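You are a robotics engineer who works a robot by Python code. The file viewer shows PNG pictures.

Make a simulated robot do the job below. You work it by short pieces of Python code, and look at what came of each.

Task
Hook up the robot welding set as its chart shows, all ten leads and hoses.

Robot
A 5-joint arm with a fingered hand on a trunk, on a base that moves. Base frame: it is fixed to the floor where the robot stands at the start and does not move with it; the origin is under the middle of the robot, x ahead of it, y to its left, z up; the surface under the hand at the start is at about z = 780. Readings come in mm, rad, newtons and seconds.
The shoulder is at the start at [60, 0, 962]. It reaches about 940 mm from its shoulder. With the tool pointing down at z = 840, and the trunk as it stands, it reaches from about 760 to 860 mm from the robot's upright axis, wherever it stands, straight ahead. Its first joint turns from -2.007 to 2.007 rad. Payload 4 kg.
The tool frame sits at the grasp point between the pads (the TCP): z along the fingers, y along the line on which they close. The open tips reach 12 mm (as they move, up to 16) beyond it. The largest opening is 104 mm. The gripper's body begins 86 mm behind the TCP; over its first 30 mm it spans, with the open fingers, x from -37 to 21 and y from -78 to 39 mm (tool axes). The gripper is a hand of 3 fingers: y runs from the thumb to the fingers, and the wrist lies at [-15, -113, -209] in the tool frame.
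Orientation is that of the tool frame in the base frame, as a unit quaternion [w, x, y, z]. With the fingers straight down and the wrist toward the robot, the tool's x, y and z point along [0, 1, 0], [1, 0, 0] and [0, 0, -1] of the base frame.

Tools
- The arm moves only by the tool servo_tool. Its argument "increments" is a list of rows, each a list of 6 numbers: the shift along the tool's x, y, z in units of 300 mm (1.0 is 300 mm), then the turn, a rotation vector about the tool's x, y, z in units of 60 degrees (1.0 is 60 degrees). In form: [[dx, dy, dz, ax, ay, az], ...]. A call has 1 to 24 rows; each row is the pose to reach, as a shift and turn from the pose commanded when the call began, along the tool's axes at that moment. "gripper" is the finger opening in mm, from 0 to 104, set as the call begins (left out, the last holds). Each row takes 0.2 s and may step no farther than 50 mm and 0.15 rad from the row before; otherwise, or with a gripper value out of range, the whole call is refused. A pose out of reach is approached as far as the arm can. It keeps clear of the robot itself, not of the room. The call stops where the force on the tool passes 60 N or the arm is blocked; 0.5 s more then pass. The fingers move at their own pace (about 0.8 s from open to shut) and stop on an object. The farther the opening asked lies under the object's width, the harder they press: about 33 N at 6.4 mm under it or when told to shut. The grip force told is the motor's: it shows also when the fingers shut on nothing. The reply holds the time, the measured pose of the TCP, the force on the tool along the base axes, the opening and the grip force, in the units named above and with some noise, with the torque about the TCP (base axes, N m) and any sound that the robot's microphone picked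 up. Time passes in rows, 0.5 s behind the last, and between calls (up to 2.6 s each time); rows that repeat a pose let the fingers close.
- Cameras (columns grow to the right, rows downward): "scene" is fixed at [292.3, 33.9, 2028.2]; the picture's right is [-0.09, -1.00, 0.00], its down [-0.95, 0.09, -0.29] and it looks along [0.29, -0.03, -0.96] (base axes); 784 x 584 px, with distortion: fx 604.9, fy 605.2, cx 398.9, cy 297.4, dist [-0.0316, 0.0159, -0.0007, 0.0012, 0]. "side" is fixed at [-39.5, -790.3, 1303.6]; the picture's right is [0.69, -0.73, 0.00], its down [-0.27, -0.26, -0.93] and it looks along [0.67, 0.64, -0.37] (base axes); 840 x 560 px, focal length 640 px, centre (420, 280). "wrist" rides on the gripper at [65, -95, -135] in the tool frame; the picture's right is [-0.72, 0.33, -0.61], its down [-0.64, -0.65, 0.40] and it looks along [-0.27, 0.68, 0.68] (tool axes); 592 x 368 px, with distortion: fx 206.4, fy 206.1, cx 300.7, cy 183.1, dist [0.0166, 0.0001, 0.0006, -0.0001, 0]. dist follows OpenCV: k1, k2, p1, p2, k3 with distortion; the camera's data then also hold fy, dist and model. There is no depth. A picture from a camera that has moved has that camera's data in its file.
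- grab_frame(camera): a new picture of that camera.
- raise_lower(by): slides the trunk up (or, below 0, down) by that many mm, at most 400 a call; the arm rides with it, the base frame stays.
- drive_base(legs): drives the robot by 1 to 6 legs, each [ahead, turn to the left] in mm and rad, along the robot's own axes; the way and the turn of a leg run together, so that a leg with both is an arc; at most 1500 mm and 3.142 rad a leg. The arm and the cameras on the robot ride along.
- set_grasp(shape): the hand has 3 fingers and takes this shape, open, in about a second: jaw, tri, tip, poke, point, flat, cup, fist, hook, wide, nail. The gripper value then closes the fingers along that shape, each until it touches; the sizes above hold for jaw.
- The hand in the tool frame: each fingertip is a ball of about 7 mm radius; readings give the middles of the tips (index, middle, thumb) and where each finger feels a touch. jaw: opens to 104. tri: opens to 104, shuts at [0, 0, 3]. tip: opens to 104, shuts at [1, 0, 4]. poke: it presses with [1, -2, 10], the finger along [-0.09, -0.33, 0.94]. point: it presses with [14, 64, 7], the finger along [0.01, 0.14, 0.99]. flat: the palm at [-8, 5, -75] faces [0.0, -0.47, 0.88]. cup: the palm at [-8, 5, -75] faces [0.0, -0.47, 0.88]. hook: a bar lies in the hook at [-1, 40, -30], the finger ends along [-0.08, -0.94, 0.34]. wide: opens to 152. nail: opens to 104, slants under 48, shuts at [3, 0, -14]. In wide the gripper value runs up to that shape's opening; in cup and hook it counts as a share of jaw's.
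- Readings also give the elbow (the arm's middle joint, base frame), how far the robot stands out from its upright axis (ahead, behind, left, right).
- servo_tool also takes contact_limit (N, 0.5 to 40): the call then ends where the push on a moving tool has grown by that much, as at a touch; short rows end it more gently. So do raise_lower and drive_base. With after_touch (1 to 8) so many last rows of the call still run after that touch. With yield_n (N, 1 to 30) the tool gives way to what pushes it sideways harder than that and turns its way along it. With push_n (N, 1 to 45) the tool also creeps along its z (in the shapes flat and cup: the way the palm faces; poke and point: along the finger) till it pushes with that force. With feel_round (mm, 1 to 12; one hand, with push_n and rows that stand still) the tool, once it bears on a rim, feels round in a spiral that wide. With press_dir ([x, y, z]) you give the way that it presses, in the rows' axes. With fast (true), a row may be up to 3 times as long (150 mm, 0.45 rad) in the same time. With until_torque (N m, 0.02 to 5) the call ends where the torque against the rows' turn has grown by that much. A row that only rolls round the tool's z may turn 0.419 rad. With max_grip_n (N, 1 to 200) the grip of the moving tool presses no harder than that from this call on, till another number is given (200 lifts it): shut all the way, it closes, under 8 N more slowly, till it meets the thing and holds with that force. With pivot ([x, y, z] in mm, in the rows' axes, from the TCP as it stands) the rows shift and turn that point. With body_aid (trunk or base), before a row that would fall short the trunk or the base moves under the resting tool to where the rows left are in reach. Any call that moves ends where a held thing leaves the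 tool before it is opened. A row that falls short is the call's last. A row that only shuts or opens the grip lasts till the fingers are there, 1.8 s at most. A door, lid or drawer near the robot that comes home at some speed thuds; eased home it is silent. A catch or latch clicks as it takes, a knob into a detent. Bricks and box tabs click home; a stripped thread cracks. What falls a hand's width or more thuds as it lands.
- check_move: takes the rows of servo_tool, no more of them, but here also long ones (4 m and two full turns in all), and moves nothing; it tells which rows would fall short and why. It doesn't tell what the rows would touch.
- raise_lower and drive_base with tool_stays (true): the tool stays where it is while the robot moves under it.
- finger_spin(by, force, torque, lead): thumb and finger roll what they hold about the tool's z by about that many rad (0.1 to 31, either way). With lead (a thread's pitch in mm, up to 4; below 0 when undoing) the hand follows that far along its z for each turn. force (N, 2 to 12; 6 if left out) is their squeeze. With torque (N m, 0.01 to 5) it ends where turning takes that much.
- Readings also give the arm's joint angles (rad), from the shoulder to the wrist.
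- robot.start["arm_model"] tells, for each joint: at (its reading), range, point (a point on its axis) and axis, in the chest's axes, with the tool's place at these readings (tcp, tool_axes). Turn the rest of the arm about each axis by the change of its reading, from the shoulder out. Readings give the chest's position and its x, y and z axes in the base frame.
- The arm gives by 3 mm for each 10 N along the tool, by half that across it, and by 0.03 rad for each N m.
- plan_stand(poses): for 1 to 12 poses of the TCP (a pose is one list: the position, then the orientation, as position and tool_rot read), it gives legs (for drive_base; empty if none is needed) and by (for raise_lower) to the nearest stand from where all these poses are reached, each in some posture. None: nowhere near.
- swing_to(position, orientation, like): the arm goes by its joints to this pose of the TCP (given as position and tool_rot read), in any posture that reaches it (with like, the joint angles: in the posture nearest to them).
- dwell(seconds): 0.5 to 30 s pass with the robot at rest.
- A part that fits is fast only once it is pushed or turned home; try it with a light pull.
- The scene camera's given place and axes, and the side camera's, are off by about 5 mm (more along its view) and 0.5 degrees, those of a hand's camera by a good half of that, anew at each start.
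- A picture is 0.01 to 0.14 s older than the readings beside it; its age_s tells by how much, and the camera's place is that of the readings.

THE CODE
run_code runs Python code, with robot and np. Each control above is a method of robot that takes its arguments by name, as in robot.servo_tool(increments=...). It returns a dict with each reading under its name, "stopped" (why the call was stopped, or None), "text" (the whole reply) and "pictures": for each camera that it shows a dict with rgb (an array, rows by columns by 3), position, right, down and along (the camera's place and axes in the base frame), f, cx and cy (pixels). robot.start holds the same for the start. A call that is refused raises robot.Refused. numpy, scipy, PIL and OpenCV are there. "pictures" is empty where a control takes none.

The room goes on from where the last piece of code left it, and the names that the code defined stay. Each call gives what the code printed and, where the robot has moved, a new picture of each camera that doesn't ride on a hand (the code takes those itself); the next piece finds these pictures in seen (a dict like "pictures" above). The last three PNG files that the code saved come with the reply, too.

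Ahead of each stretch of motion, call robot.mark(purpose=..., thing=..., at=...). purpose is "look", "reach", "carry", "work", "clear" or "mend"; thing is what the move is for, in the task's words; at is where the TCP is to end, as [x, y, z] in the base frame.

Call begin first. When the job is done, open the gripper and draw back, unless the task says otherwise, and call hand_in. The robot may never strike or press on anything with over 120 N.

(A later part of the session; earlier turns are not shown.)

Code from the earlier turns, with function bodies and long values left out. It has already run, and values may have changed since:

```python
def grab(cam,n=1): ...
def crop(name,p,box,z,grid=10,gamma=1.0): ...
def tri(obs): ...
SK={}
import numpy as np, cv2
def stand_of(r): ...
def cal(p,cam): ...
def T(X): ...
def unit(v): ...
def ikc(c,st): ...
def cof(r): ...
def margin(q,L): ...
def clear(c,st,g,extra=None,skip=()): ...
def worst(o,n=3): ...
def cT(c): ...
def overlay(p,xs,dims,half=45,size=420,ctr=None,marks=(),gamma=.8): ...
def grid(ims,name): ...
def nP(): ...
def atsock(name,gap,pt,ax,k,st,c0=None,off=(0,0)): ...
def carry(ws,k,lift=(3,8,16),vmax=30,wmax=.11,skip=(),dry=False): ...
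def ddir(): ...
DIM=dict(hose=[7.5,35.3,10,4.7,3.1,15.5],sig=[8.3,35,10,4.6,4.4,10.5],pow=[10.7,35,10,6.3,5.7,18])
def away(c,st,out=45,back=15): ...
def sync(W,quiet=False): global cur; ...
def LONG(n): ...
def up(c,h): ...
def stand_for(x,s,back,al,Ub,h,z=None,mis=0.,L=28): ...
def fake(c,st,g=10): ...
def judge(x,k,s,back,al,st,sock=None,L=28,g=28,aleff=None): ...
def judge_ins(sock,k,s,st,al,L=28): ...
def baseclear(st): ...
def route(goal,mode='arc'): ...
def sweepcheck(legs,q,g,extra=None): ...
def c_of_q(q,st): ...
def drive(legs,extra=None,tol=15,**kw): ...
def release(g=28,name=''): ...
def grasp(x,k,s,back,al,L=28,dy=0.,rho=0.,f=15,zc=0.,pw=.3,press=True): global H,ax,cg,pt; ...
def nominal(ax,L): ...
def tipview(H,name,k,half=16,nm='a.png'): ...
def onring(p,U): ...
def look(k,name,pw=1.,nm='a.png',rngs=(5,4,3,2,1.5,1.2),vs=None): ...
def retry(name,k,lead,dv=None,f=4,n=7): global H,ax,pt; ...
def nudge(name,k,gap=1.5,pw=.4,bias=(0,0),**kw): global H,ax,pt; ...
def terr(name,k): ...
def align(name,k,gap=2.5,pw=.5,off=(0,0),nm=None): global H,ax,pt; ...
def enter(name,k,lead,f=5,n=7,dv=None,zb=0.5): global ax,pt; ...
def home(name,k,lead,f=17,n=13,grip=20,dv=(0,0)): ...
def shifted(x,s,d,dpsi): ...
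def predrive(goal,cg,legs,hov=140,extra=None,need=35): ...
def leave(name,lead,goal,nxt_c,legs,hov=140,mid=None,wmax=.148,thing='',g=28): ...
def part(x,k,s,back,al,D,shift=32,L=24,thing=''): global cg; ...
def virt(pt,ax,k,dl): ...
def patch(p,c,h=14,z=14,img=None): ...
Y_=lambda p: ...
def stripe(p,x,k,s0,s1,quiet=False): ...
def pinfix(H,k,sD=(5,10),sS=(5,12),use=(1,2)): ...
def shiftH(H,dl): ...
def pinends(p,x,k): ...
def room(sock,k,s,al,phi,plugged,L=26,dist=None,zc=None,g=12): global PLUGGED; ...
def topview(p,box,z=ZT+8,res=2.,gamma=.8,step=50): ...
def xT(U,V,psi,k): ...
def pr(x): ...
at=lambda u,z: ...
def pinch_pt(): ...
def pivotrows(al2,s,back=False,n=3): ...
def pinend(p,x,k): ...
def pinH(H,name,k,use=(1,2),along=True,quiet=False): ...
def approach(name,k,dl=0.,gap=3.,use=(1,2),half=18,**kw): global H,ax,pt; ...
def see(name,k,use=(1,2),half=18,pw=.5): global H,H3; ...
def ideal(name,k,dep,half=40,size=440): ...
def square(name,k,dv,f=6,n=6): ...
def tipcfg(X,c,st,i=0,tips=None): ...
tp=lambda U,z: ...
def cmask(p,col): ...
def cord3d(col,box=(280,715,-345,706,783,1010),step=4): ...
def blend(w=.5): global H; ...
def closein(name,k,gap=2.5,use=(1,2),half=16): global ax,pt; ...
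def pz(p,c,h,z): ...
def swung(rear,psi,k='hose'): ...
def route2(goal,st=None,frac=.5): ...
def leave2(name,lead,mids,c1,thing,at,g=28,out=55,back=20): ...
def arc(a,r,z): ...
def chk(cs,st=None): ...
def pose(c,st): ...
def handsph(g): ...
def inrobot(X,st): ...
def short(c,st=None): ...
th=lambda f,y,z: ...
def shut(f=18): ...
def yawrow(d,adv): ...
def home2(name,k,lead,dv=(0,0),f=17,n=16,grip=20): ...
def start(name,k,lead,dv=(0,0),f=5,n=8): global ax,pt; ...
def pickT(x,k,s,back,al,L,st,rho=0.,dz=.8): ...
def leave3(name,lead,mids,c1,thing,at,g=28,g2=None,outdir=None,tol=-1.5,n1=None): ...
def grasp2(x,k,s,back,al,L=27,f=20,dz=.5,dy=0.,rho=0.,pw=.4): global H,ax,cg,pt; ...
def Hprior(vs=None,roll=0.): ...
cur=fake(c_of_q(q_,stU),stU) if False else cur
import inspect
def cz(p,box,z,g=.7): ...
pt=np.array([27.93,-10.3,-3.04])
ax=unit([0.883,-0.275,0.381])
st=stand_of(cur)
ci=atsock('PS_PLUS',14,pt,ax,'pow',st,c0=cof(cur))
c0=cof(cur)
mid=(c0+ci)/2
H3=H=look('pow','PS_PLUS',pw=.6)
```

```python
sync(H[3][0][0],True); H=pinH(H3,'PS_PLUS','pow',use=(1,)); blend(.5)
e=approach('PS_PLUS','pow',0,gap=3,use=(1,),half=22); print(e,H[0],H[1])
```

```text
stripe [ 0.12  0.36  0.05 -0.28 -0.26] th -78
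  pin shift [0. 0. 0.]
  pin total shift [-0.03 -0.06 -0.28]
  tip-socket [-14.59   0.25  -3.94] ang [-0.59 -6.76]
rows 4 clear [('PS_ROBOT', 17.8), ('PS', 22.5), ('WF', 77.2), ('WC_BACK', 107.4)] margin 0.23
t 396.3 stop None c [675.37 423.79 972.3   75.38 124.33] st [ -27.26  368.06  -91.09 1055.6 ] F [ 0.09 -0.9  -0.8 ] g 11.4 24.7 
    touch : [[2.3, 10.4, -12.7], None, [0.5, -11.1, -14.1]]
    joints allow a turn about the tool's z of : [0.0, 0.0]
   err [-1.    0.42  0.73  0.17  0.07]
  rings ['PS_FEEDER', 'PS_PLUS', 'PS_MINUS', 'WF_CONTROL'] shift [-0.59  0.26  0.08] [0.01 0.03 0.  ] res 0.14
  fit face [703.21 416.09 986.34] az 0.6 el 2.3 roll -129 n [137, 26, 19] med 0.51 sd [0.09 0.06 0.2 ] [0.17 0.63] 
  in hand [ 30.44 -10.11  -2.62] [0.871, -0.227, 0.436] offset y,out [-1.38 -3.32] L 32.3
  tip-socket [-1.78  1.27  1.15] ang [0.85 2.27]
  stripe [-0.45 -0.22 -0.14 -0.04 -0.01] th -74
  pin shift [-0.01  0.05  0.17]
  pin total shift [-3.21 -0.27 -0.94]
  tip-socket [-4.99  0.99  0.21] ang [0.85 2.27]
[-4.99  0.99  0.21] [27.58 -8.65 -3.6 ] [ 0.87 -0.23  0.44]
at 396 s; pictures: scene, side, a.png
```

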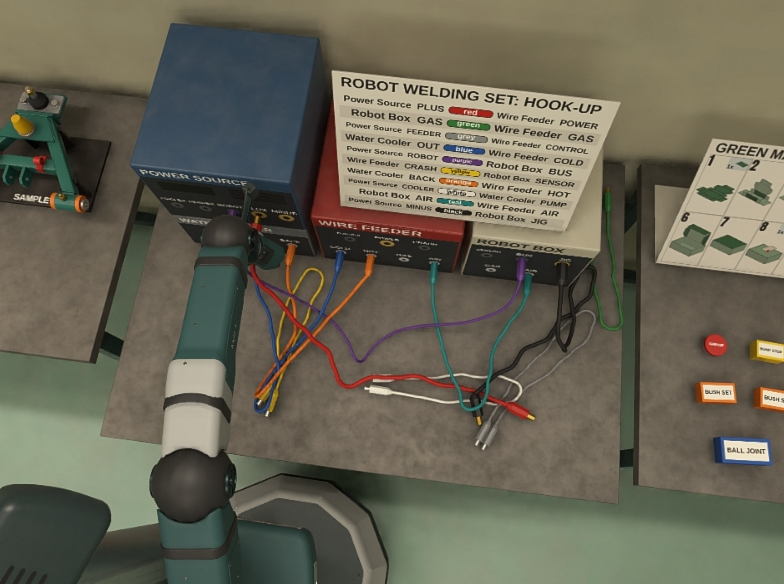

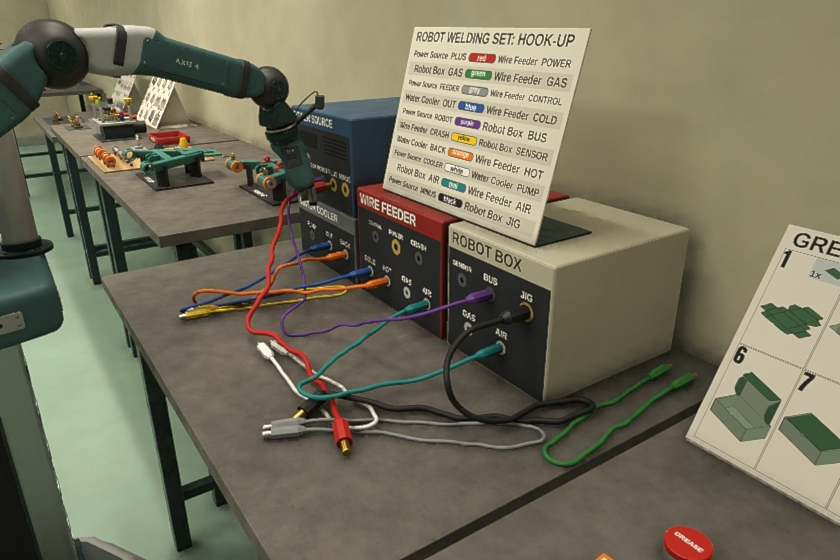

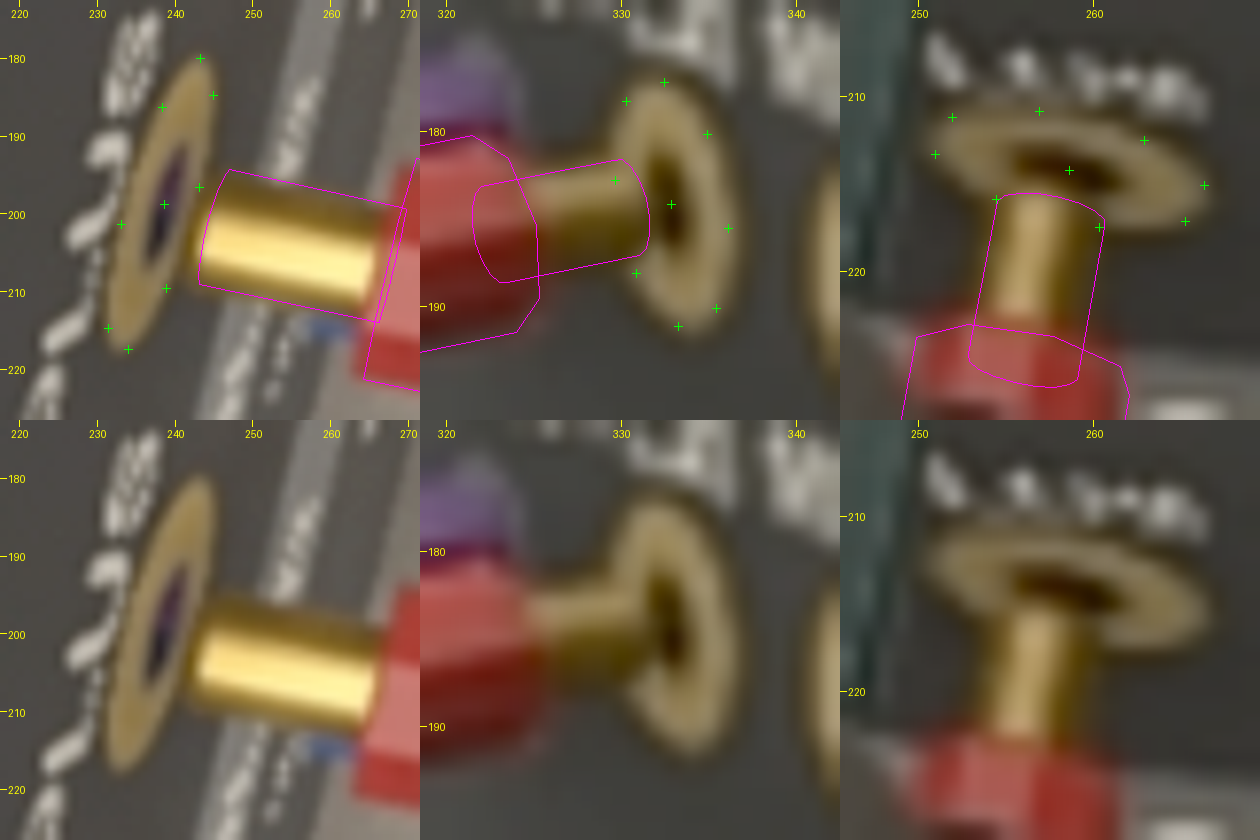

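```python
blend(.4); print(terr('PS_PLUS','pow'))
e=start('PS_PLUS','pow','red',dv=(-1.3,-.6)); ideal('PS_PLUS','pow',e[0])
```

```text
[-3.06  1.16  0.78]
t 396.8 stop None c [675.9  422.26 974.1   75.23 124.52] st [ -27.36  368.04  -91.09 1055.6 ] F [-0.01 -0.92 -1.1 ] g 11.4 24.7 
    touch : [[2.7, 10.3, -12.4], None, [0.3, -10.4, -13.7]]
    joints allow a turn about the tool's z of : [0.0, 0.0]
t 398.7 stop None c [684.14 420.55 970.8   75.4  124.37] st [ -27.28  368.16  -91.09 1055.6 ] F [-2.03 -1.05 -0.8 ] g 11.4 25.1 
    touch : [[2.5, 10.2, -13.0], None, [1.4, -10.9, -14.2]]
    joints allow a turn about the tool's z of : [0.0, 0.0]
from [-3.06  1.16  0.78] to [ 5.95 -0.95  0.52] F -2.0
at 399 s; pictures: scene, side, a.png
```

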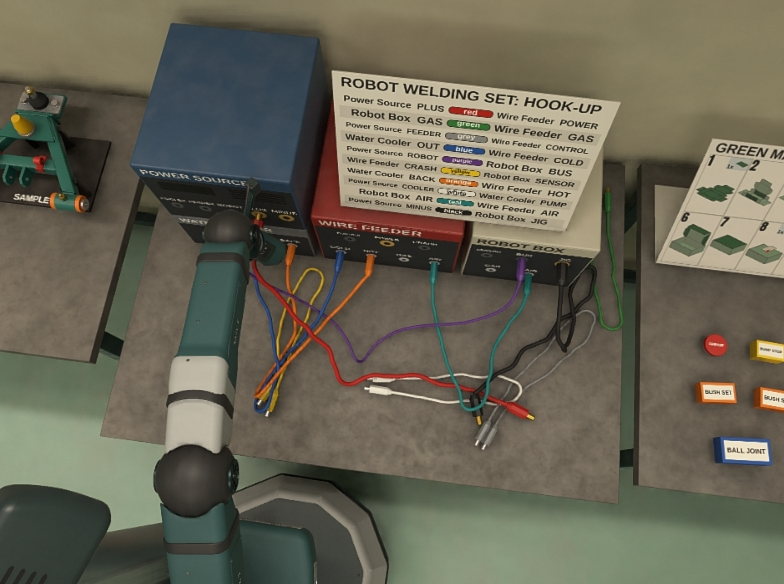

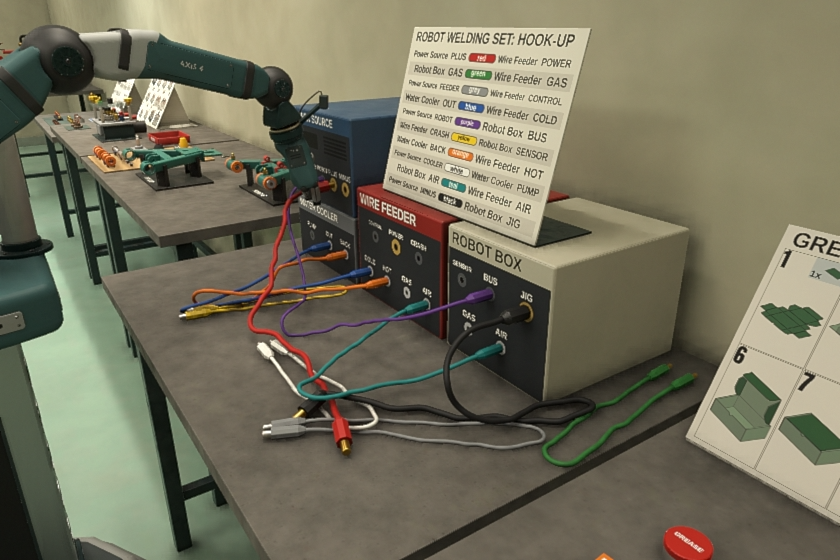

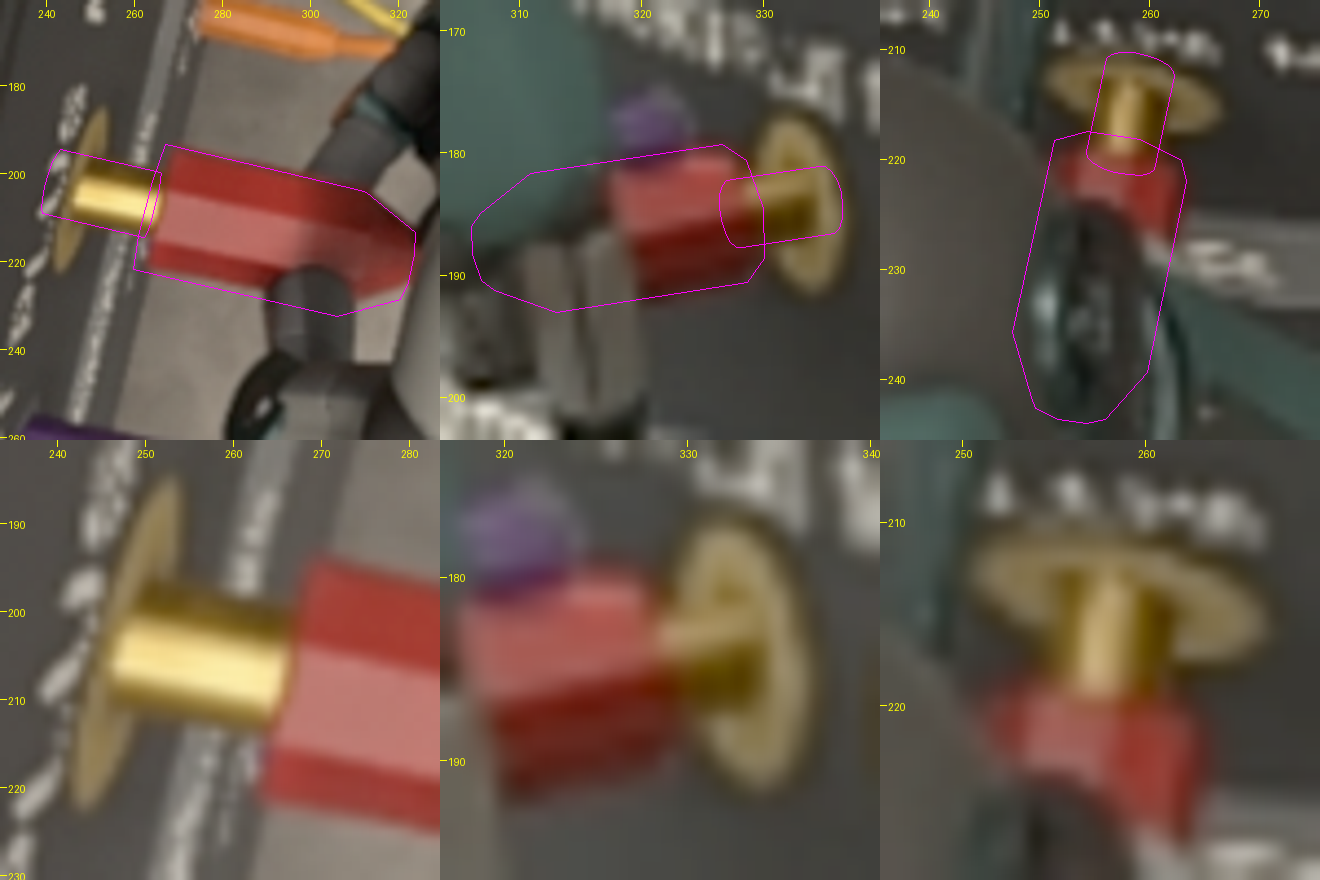

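```python
ok=home2('PS_PLUS','pow','red',dv=(.3,0),f=25,n=14,grip=33); print(ok); ideal('PS_PLUS','pow',18.3)
```

```text
t 401.7 stop None c [697.04 420.97 973.7   75.47 124.48] st [ -29.57  367.87  -91.09 1056.7 ] F [-22.     1.01  -2.2 ] g 11.5 32.9 
    mean force : [-20.76, 4.5, -1.56]
    touch : [[2.1, 9.7, -12.3], None, [-1.9, -10.3, -14.7]]
    joints allow a turn about the tool's z of : [0.0, 0.0]
depth [17.87 -2.62  3.25] [[3.2, 14.1, -13.0], [-9.1, -2.6, -58.7], [-3.6, -15.1, -15.3]]
False
at 402 s; pictures: scene, side, a.png
```

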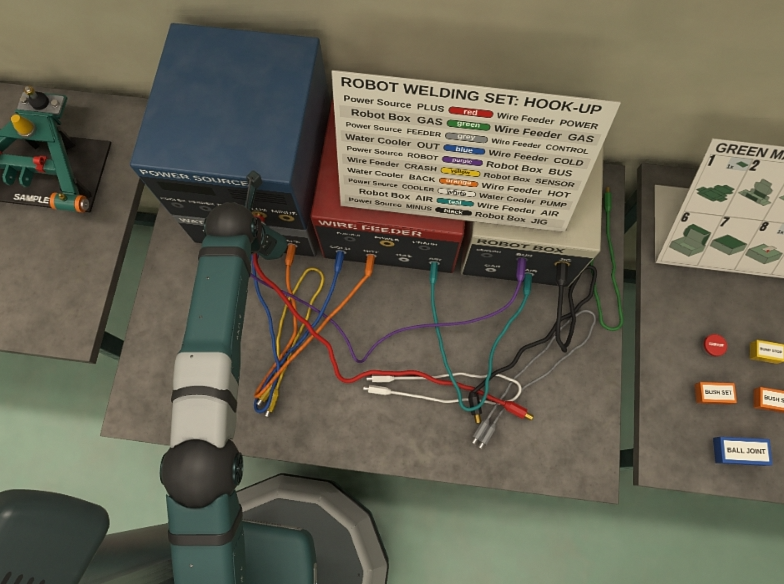

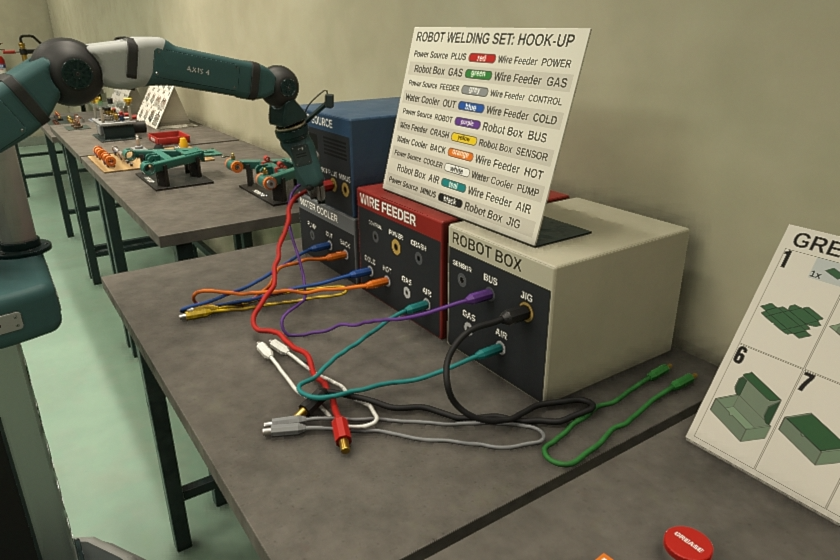

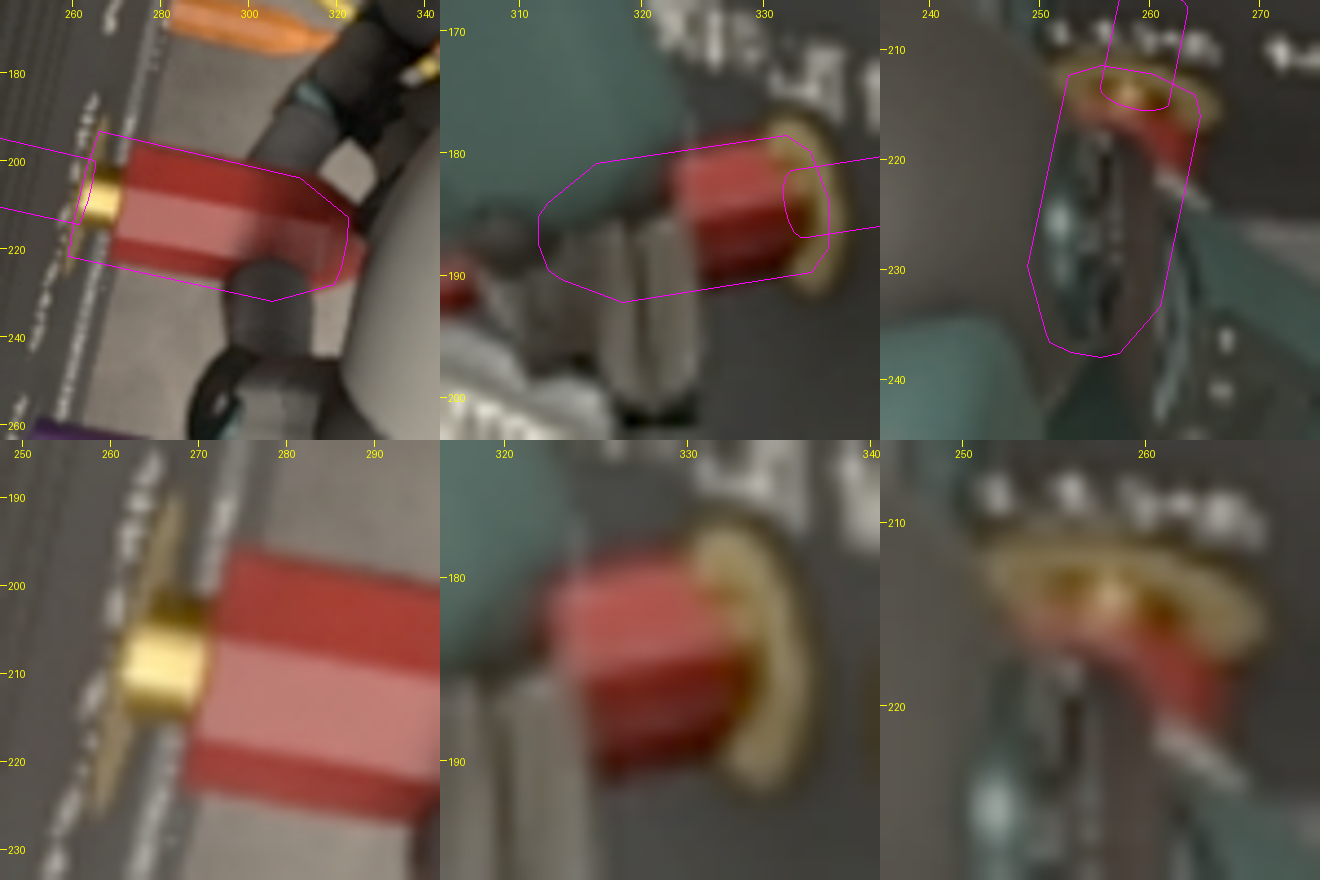

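```python
ok=home2('PS_PLUS','pow','red',dv=(0,0),f=29,n=8,grip=38); print(ok); ideal('PS_PLUS','pow',18.3)
```

```text
t 403.5 stop None c [699.48 420.57 973.6   75.49 124.56] st [ -29.98  367.89  -91.09 1056.7 ] F [-27.83   0.07  -1.1 ] g 11.7 32.9 
    mean force : [-26.15, 5.96, -0.94]
    touch : [[1.7, 10.2, -13.3], None, [-3.3, -9.9, -15.9]]
    joints allow a turn about the tool's z of : [0.0, 0.0]
depth [20.3  -3.13  3.12] [[3.2, 14.1, -13.0], [-9.1, -2.6, -58.7], [-4.4, -14.7, -16.3]]
False
  no rings
at 404 s; pictures: scene, side, a.png
```

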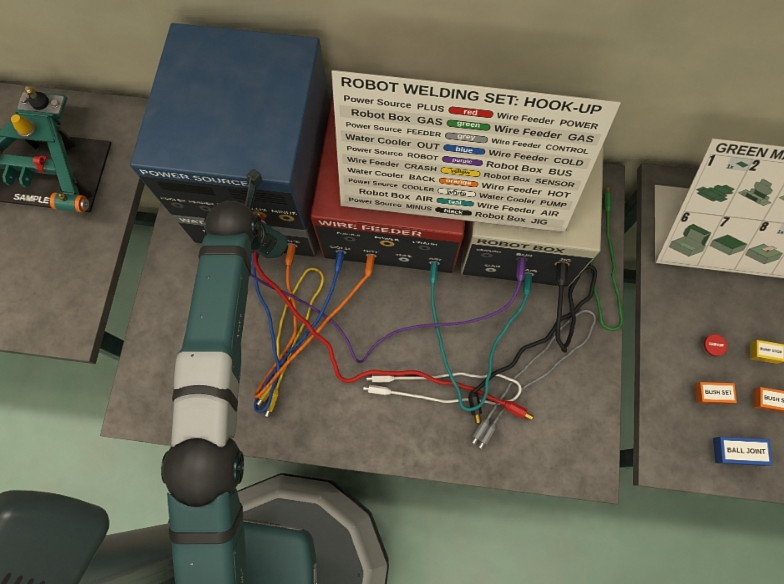

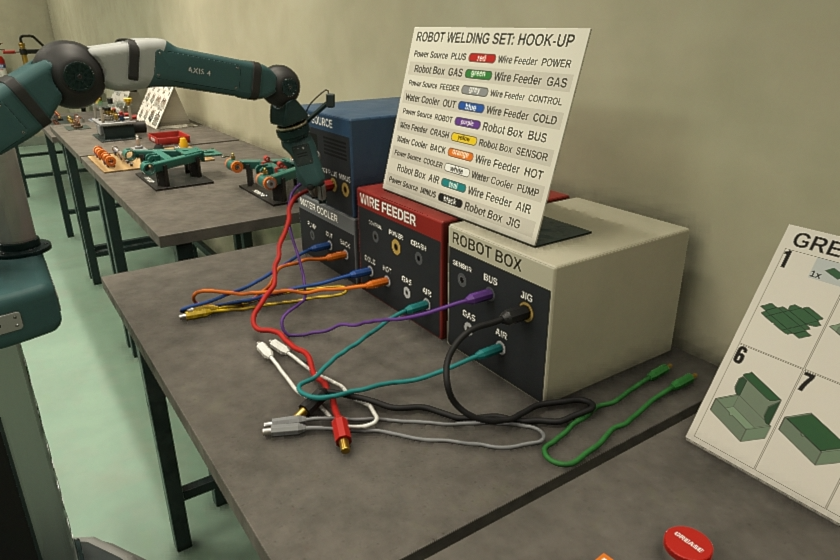

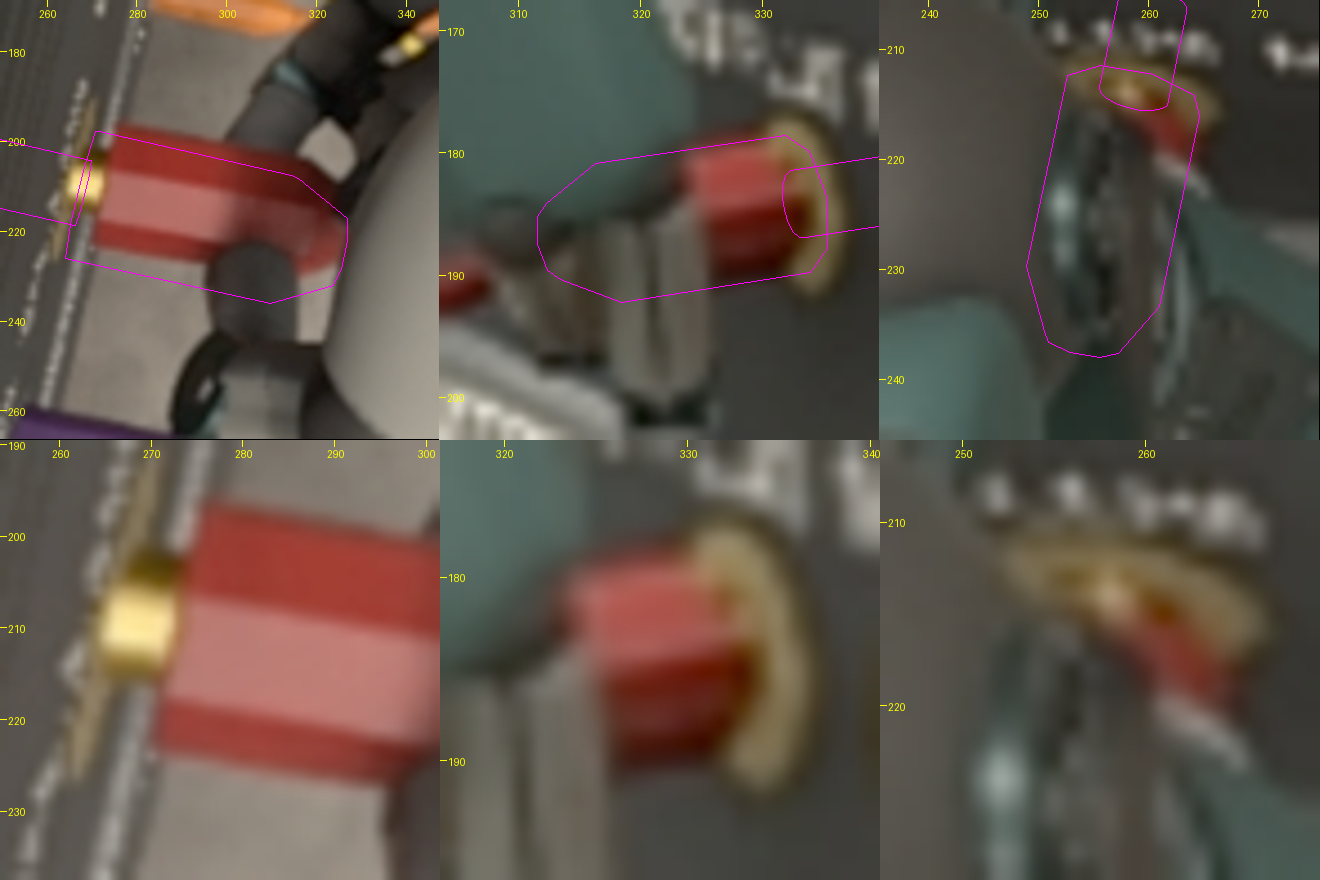

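```python
print(cur['text'])
def mouthM(name,r=None):
    r=r or cur; F=np.array(r['ft_force']); M=np.array(r['wrist_torque']); P=np.array(r['position'])
    Mm=M+np.cross((P-SK[name])/1000,F); return T(F),T(Mm)
print(mouthM('PS_PLUS'))
st=stand_of(cur); print(worst(clear(cof(cur),st,12,skip=('PS_PLUS',))[0],3))
Wc=grab('wrist',4); cz(Wc,(200,100,420,330),4).save('a.png')
```

```text
t: 403.5
position: [772.1, 264.6, 973.6]
tool_rot: [-0.327, 0.875, -0.279, 0.222]
ft_force: [-27.2, 5.9, -1.1]
mean force: [-26.15, 5.96, -0.94]
wrist_torque: [-0.05, -0.19, -0.27]
gripper_width: 11.7
finger_force: 32.9
shape: nail
fingertips: [[3.2, 14.1, -13.0], [-9.1, -2.6, -58.7], [-4.4, -14.7, -16.3]]
touch: [[1.7, 10.2, -13.3], -, [-3.3, -9.9, -15.9]]
joint angles: [-1.716, 0.925, 0.0, 0.862, 0.0, 1.105, 2.175]
elbow: [329.4, 281.3, 1233.3]
joints allow a turn about the tool's z of: [0.0, 0.0]
trunk travel left (down, up): [-570.0, 420.0]
robot x, y, heading: [53.1, 365.3, -1.801]
stands out: [286.0, 286.0, 753.0, 326.0]
chest position: [47.8, 366.0, 1056.7]
chest axes: [[-0.2276, -0.9738, 0.0], [0.9738, -0.2276, 0.0027], [-0.0026, 0.0006, 1.0]]
(array([-27.83,   0.07,  -1.1 ]), array([-0.01,  0.12, -0.12]))
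[('PS', 12.9), ('PS_ROBOT', 21.4), ('WF', 57.9)]
at 404 s; pictures: a.png
```

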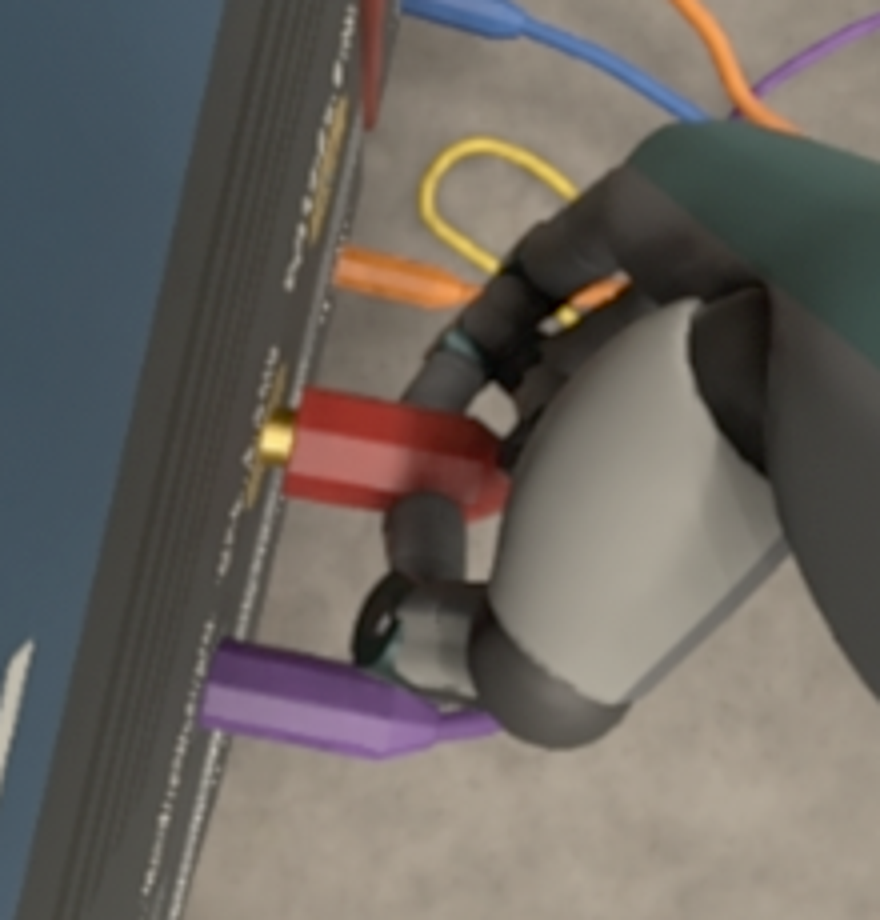

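```python
ok=home2('PS_PLUS','pow','red',dv=(1.5,1.5),f=32,n=9,grip=38); print(ok,mouthM('PS_PLUS')); ideal('PS_PLUS','pow',18.3)
```

```text
t 405.5 stop None c [704.5  421.03 975.2   75.67 124.63] st [ -29.21  369.08  -90.98 1056.3 ] F [-30.13  -1.14  -3.5 ] g 11.4 32.6 
    mean force : [-27.61, 4.79, -2.66]
    touch : [[1.8, 11.3, -13.5], None, [-4.2, -8.7, -15.5]]
    joints allow a turn about the tool's z of : [0.0, 0.0]
    heard : snap
depth [25.34 -2.78  4.57] [[3.2, 14.1, -13.0], [-9.1, -2.6, -58.7], [-4.9, -14.2, -16.7]]
True (array([-30.13,  -1.14,  -3.5 ]), array([-0.05,  0.05, -0.12]))
  no rings
at 406 s; pictures: scene, side, a.png
```

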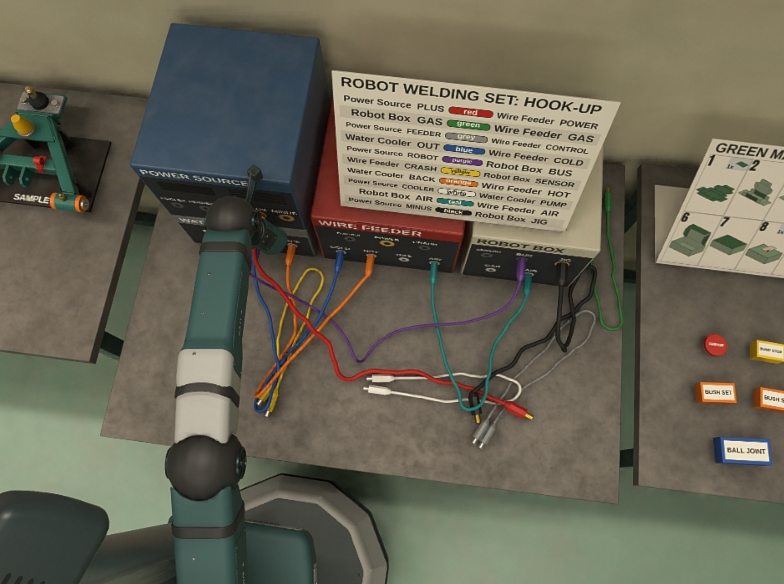

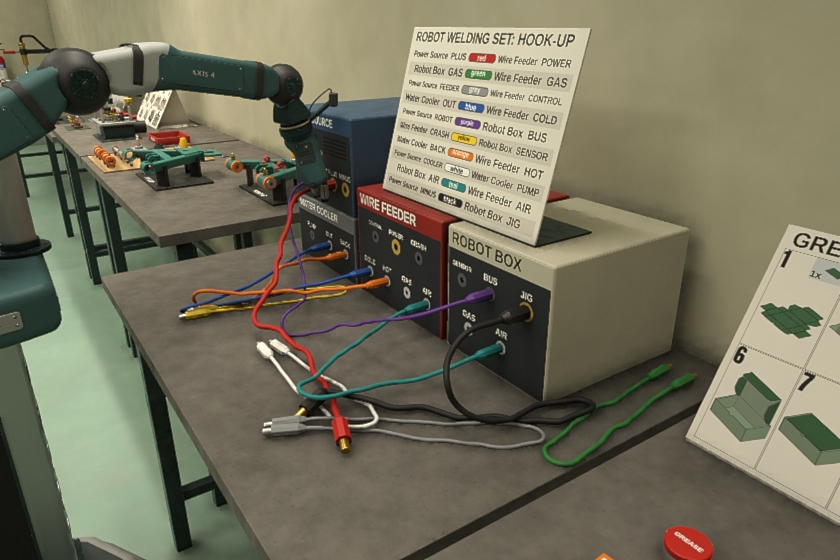

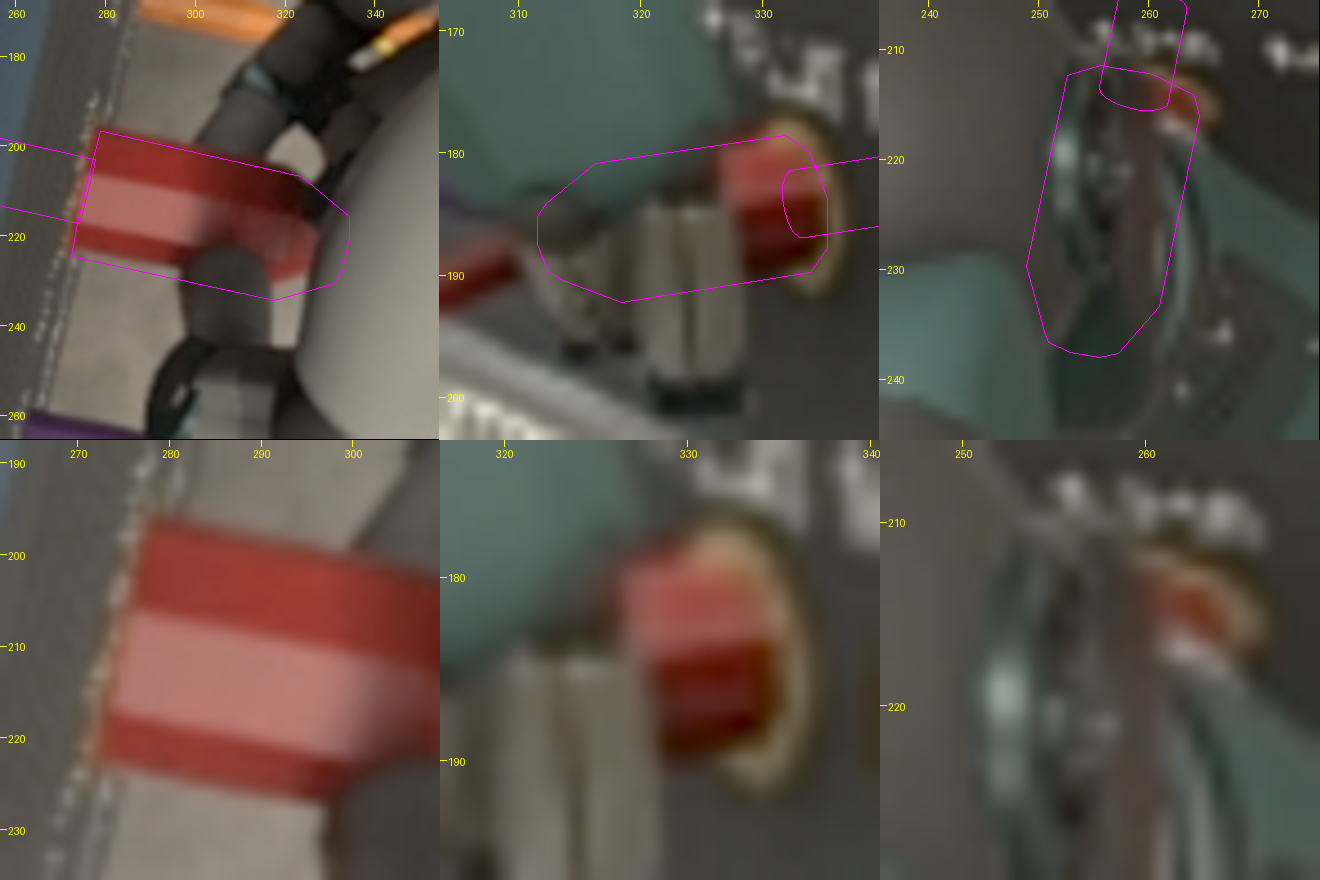

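```python
Sc=cal(grab('scene',8),'scene'); Dc=cal(grab('side',8),'side')
topview(Sc,(280,730,-350,250),res=2.4).save('a.png')
cz(Dc,(230,320,480,480),5).save('b.png')
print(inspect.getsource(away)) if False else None
import dis
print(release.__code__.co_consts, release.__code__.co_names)
```

```text
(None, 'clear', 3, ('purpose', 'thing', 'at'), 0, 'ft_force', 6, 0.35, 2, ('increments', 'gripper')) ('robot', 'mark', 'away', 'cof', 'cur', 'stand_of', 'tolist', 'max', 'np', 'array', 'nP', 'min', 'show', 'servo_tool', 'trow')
at 406 s; pictures: a.png, b.png
```

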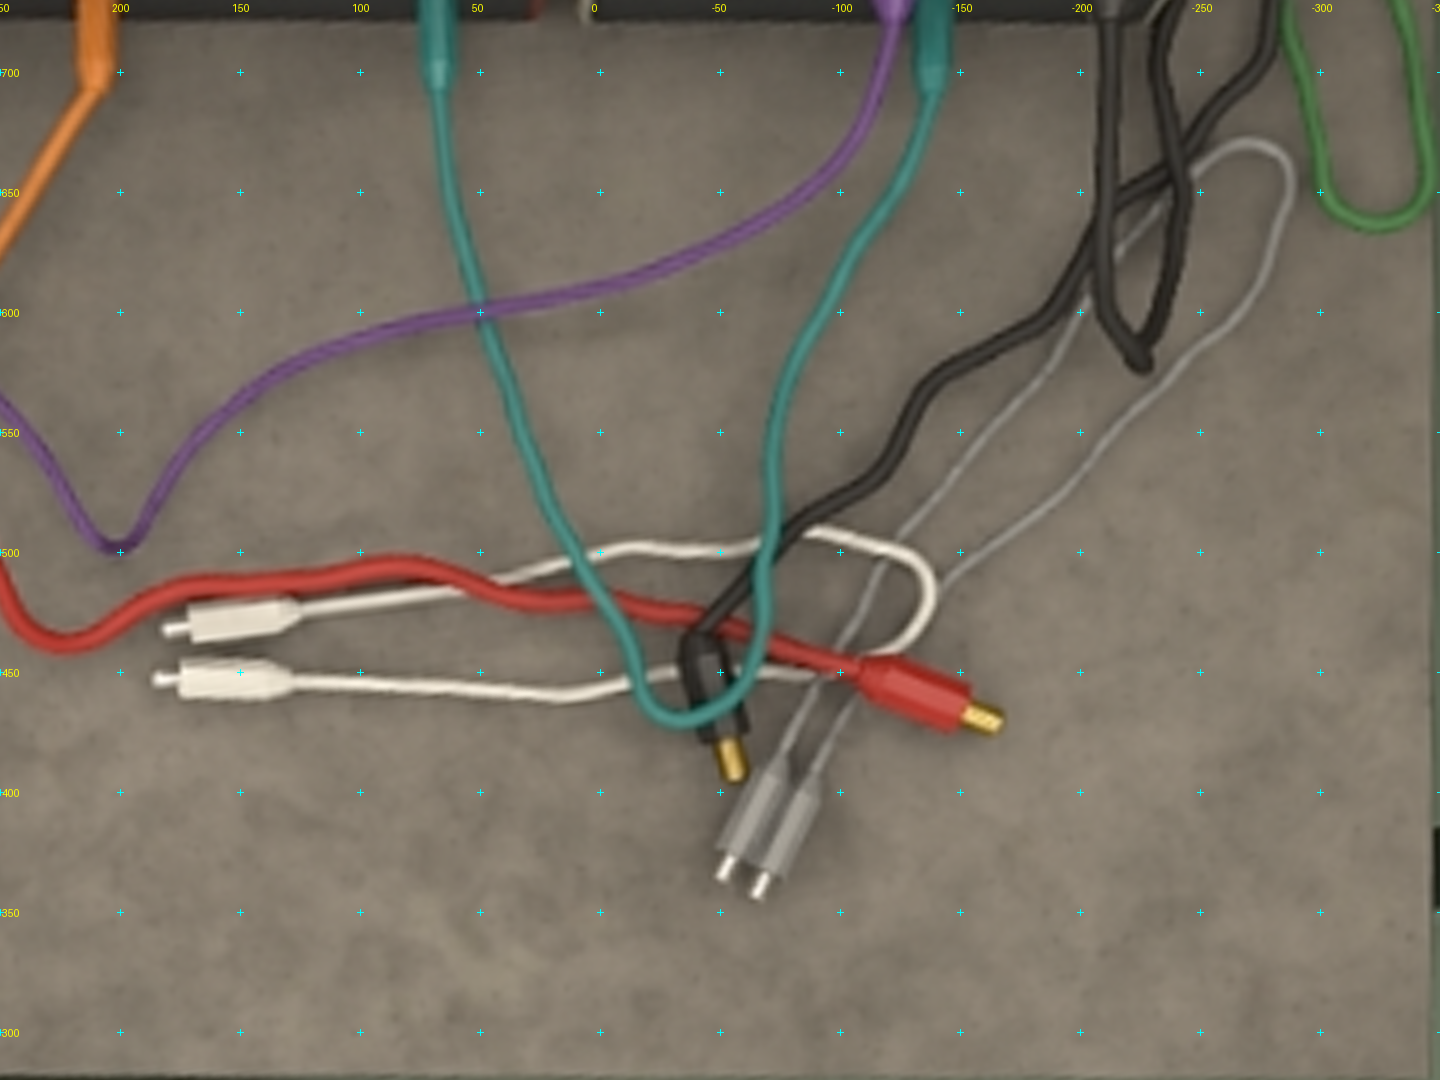

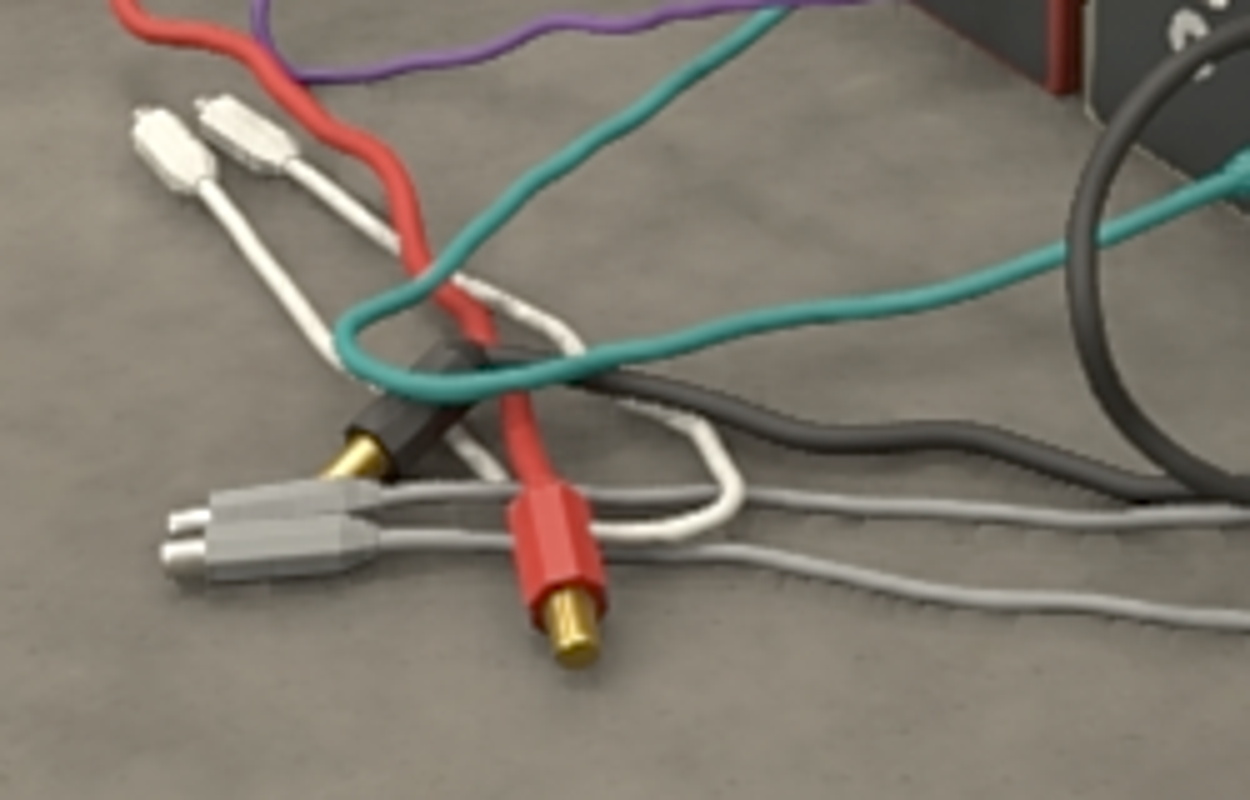

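```python
grid([[crop(None,Sc,(455,380,510,435),12,grid=5,gamma=.6) if False else cz(Sc,(455,380,510,435),13,.55),cz(Dc,(285,375,340,430),13,.55)]],'a.png')
for col in ('teal','red'):
    try:
        P=cord3d(col,box=(380,560,-180,60,783,900),step=3); print(col,type(P),np.shape(P))
        P=np.array(P); 
        for v in range(-110,30,10):
            m=P[np.abs(P[:,1]-v)<2]
            if len(m): print(v,[ (int(u),int(np.median(m[np.abs(m[:,0]-u)<10][:,2]))) for u in sorted(set((m[:,0]//20*20+10).tolist()))])
    except Exception as ex: print(col,ex)
```

```text
teal <class 'numpy.ndarray'> (743, 3)
-70 [(490, 807), (510, 804), (530, 802), (550, 801)]
-60 [(450, 810), (470, 861), (490, 870), (510, 877), (530, 885), (550, 891)]
numpy/_core/fromnumeric.py:3860: RuntimeWarning: Mean of empty slice.
  return _methods._mean(a, axis=axis, dtype=dtype,
numpy/_core/_methods.py:144: RuntimeWarning: invalid value encountered in scalar divide
  ret = ret.dtype.type(ret / rcount)
teal cannot convert float NaN to integer
red <class 'numpy.ndarray'> (3095, 3)
-110 [(410, 889), (430, 861), (450, 801)]
-100 [(430, 859), (450, 804)]
-90 [(450, 804), (470, 784)]
-80 [(450, 807), (470, 787)]
-70 [(450, 834)]
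-60 [(470, 789)]
-50 [(450, 826), (470, 814)]
-40 [(470, 795)]
-30 [(470, 808)]
-20 [(470, 804)]
-10 [(470, 798), (490, 786)]
10 [(470, 795), (490, 787)]
20 [(470, 819), (490, 786)]
at 406 s; pictures: a.png
```

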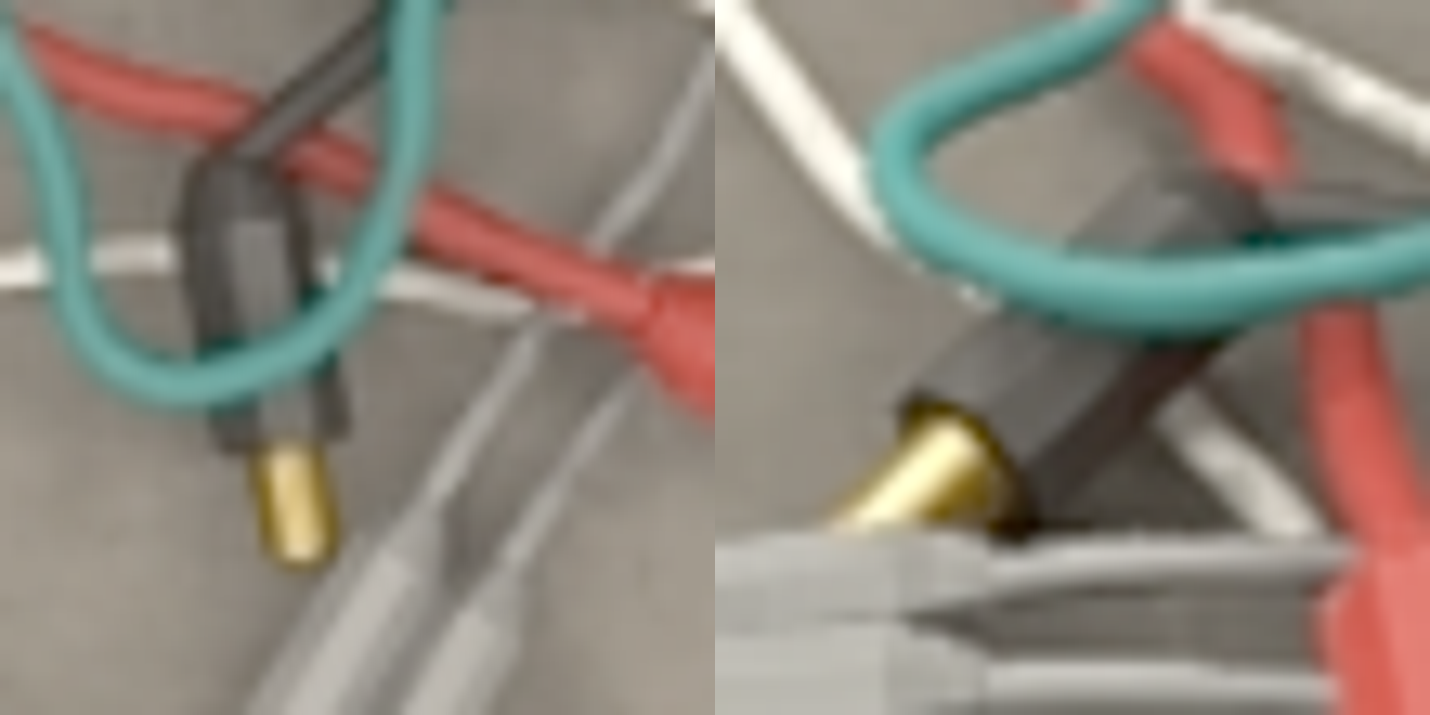

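```python
def tr(a,b):
    r=tri([(Sc,np.array(a,float)),(Dc,np.array(b,float))]); return r[0] if isinstance(r,tuple) else r
Fc=tr((476.65,413.73),(304.5,409.1)); Rr=tr((472.8,391.8),(323.3,389.5)); print(T(Fc),T(Rr),np.linalg.norm(Fc-Rr))
print('teal',T(tr((476,407.2),(312.6,396.8))),T(tr((463.7,408),(298.7,386))),T(tr((484,398),(328,396))))
d=unit(Fc-Rr); xb=np.r_[Fc,np.arctan2(d[1],d[0]),np.arcsin(d[2]),0]; print(pr(xb))
grid([[overlay(p,[xb],[DIM['pow']],half=55,size=600,gamma=.55) for p in (Sc,Dc)]],'a.png')
```

```text
[423.23 -52.57 793.36] [462.95 -38.86 805.44] 43.72063947892121
teal [436.42 -49.21 806.57] [429.18 -23.24 814.56] [455.38 -63.18 808.69]
[ 423.2  -52.6  793.4 -161.   -16.     0. ]
at 406 s; pictures: a.png
```

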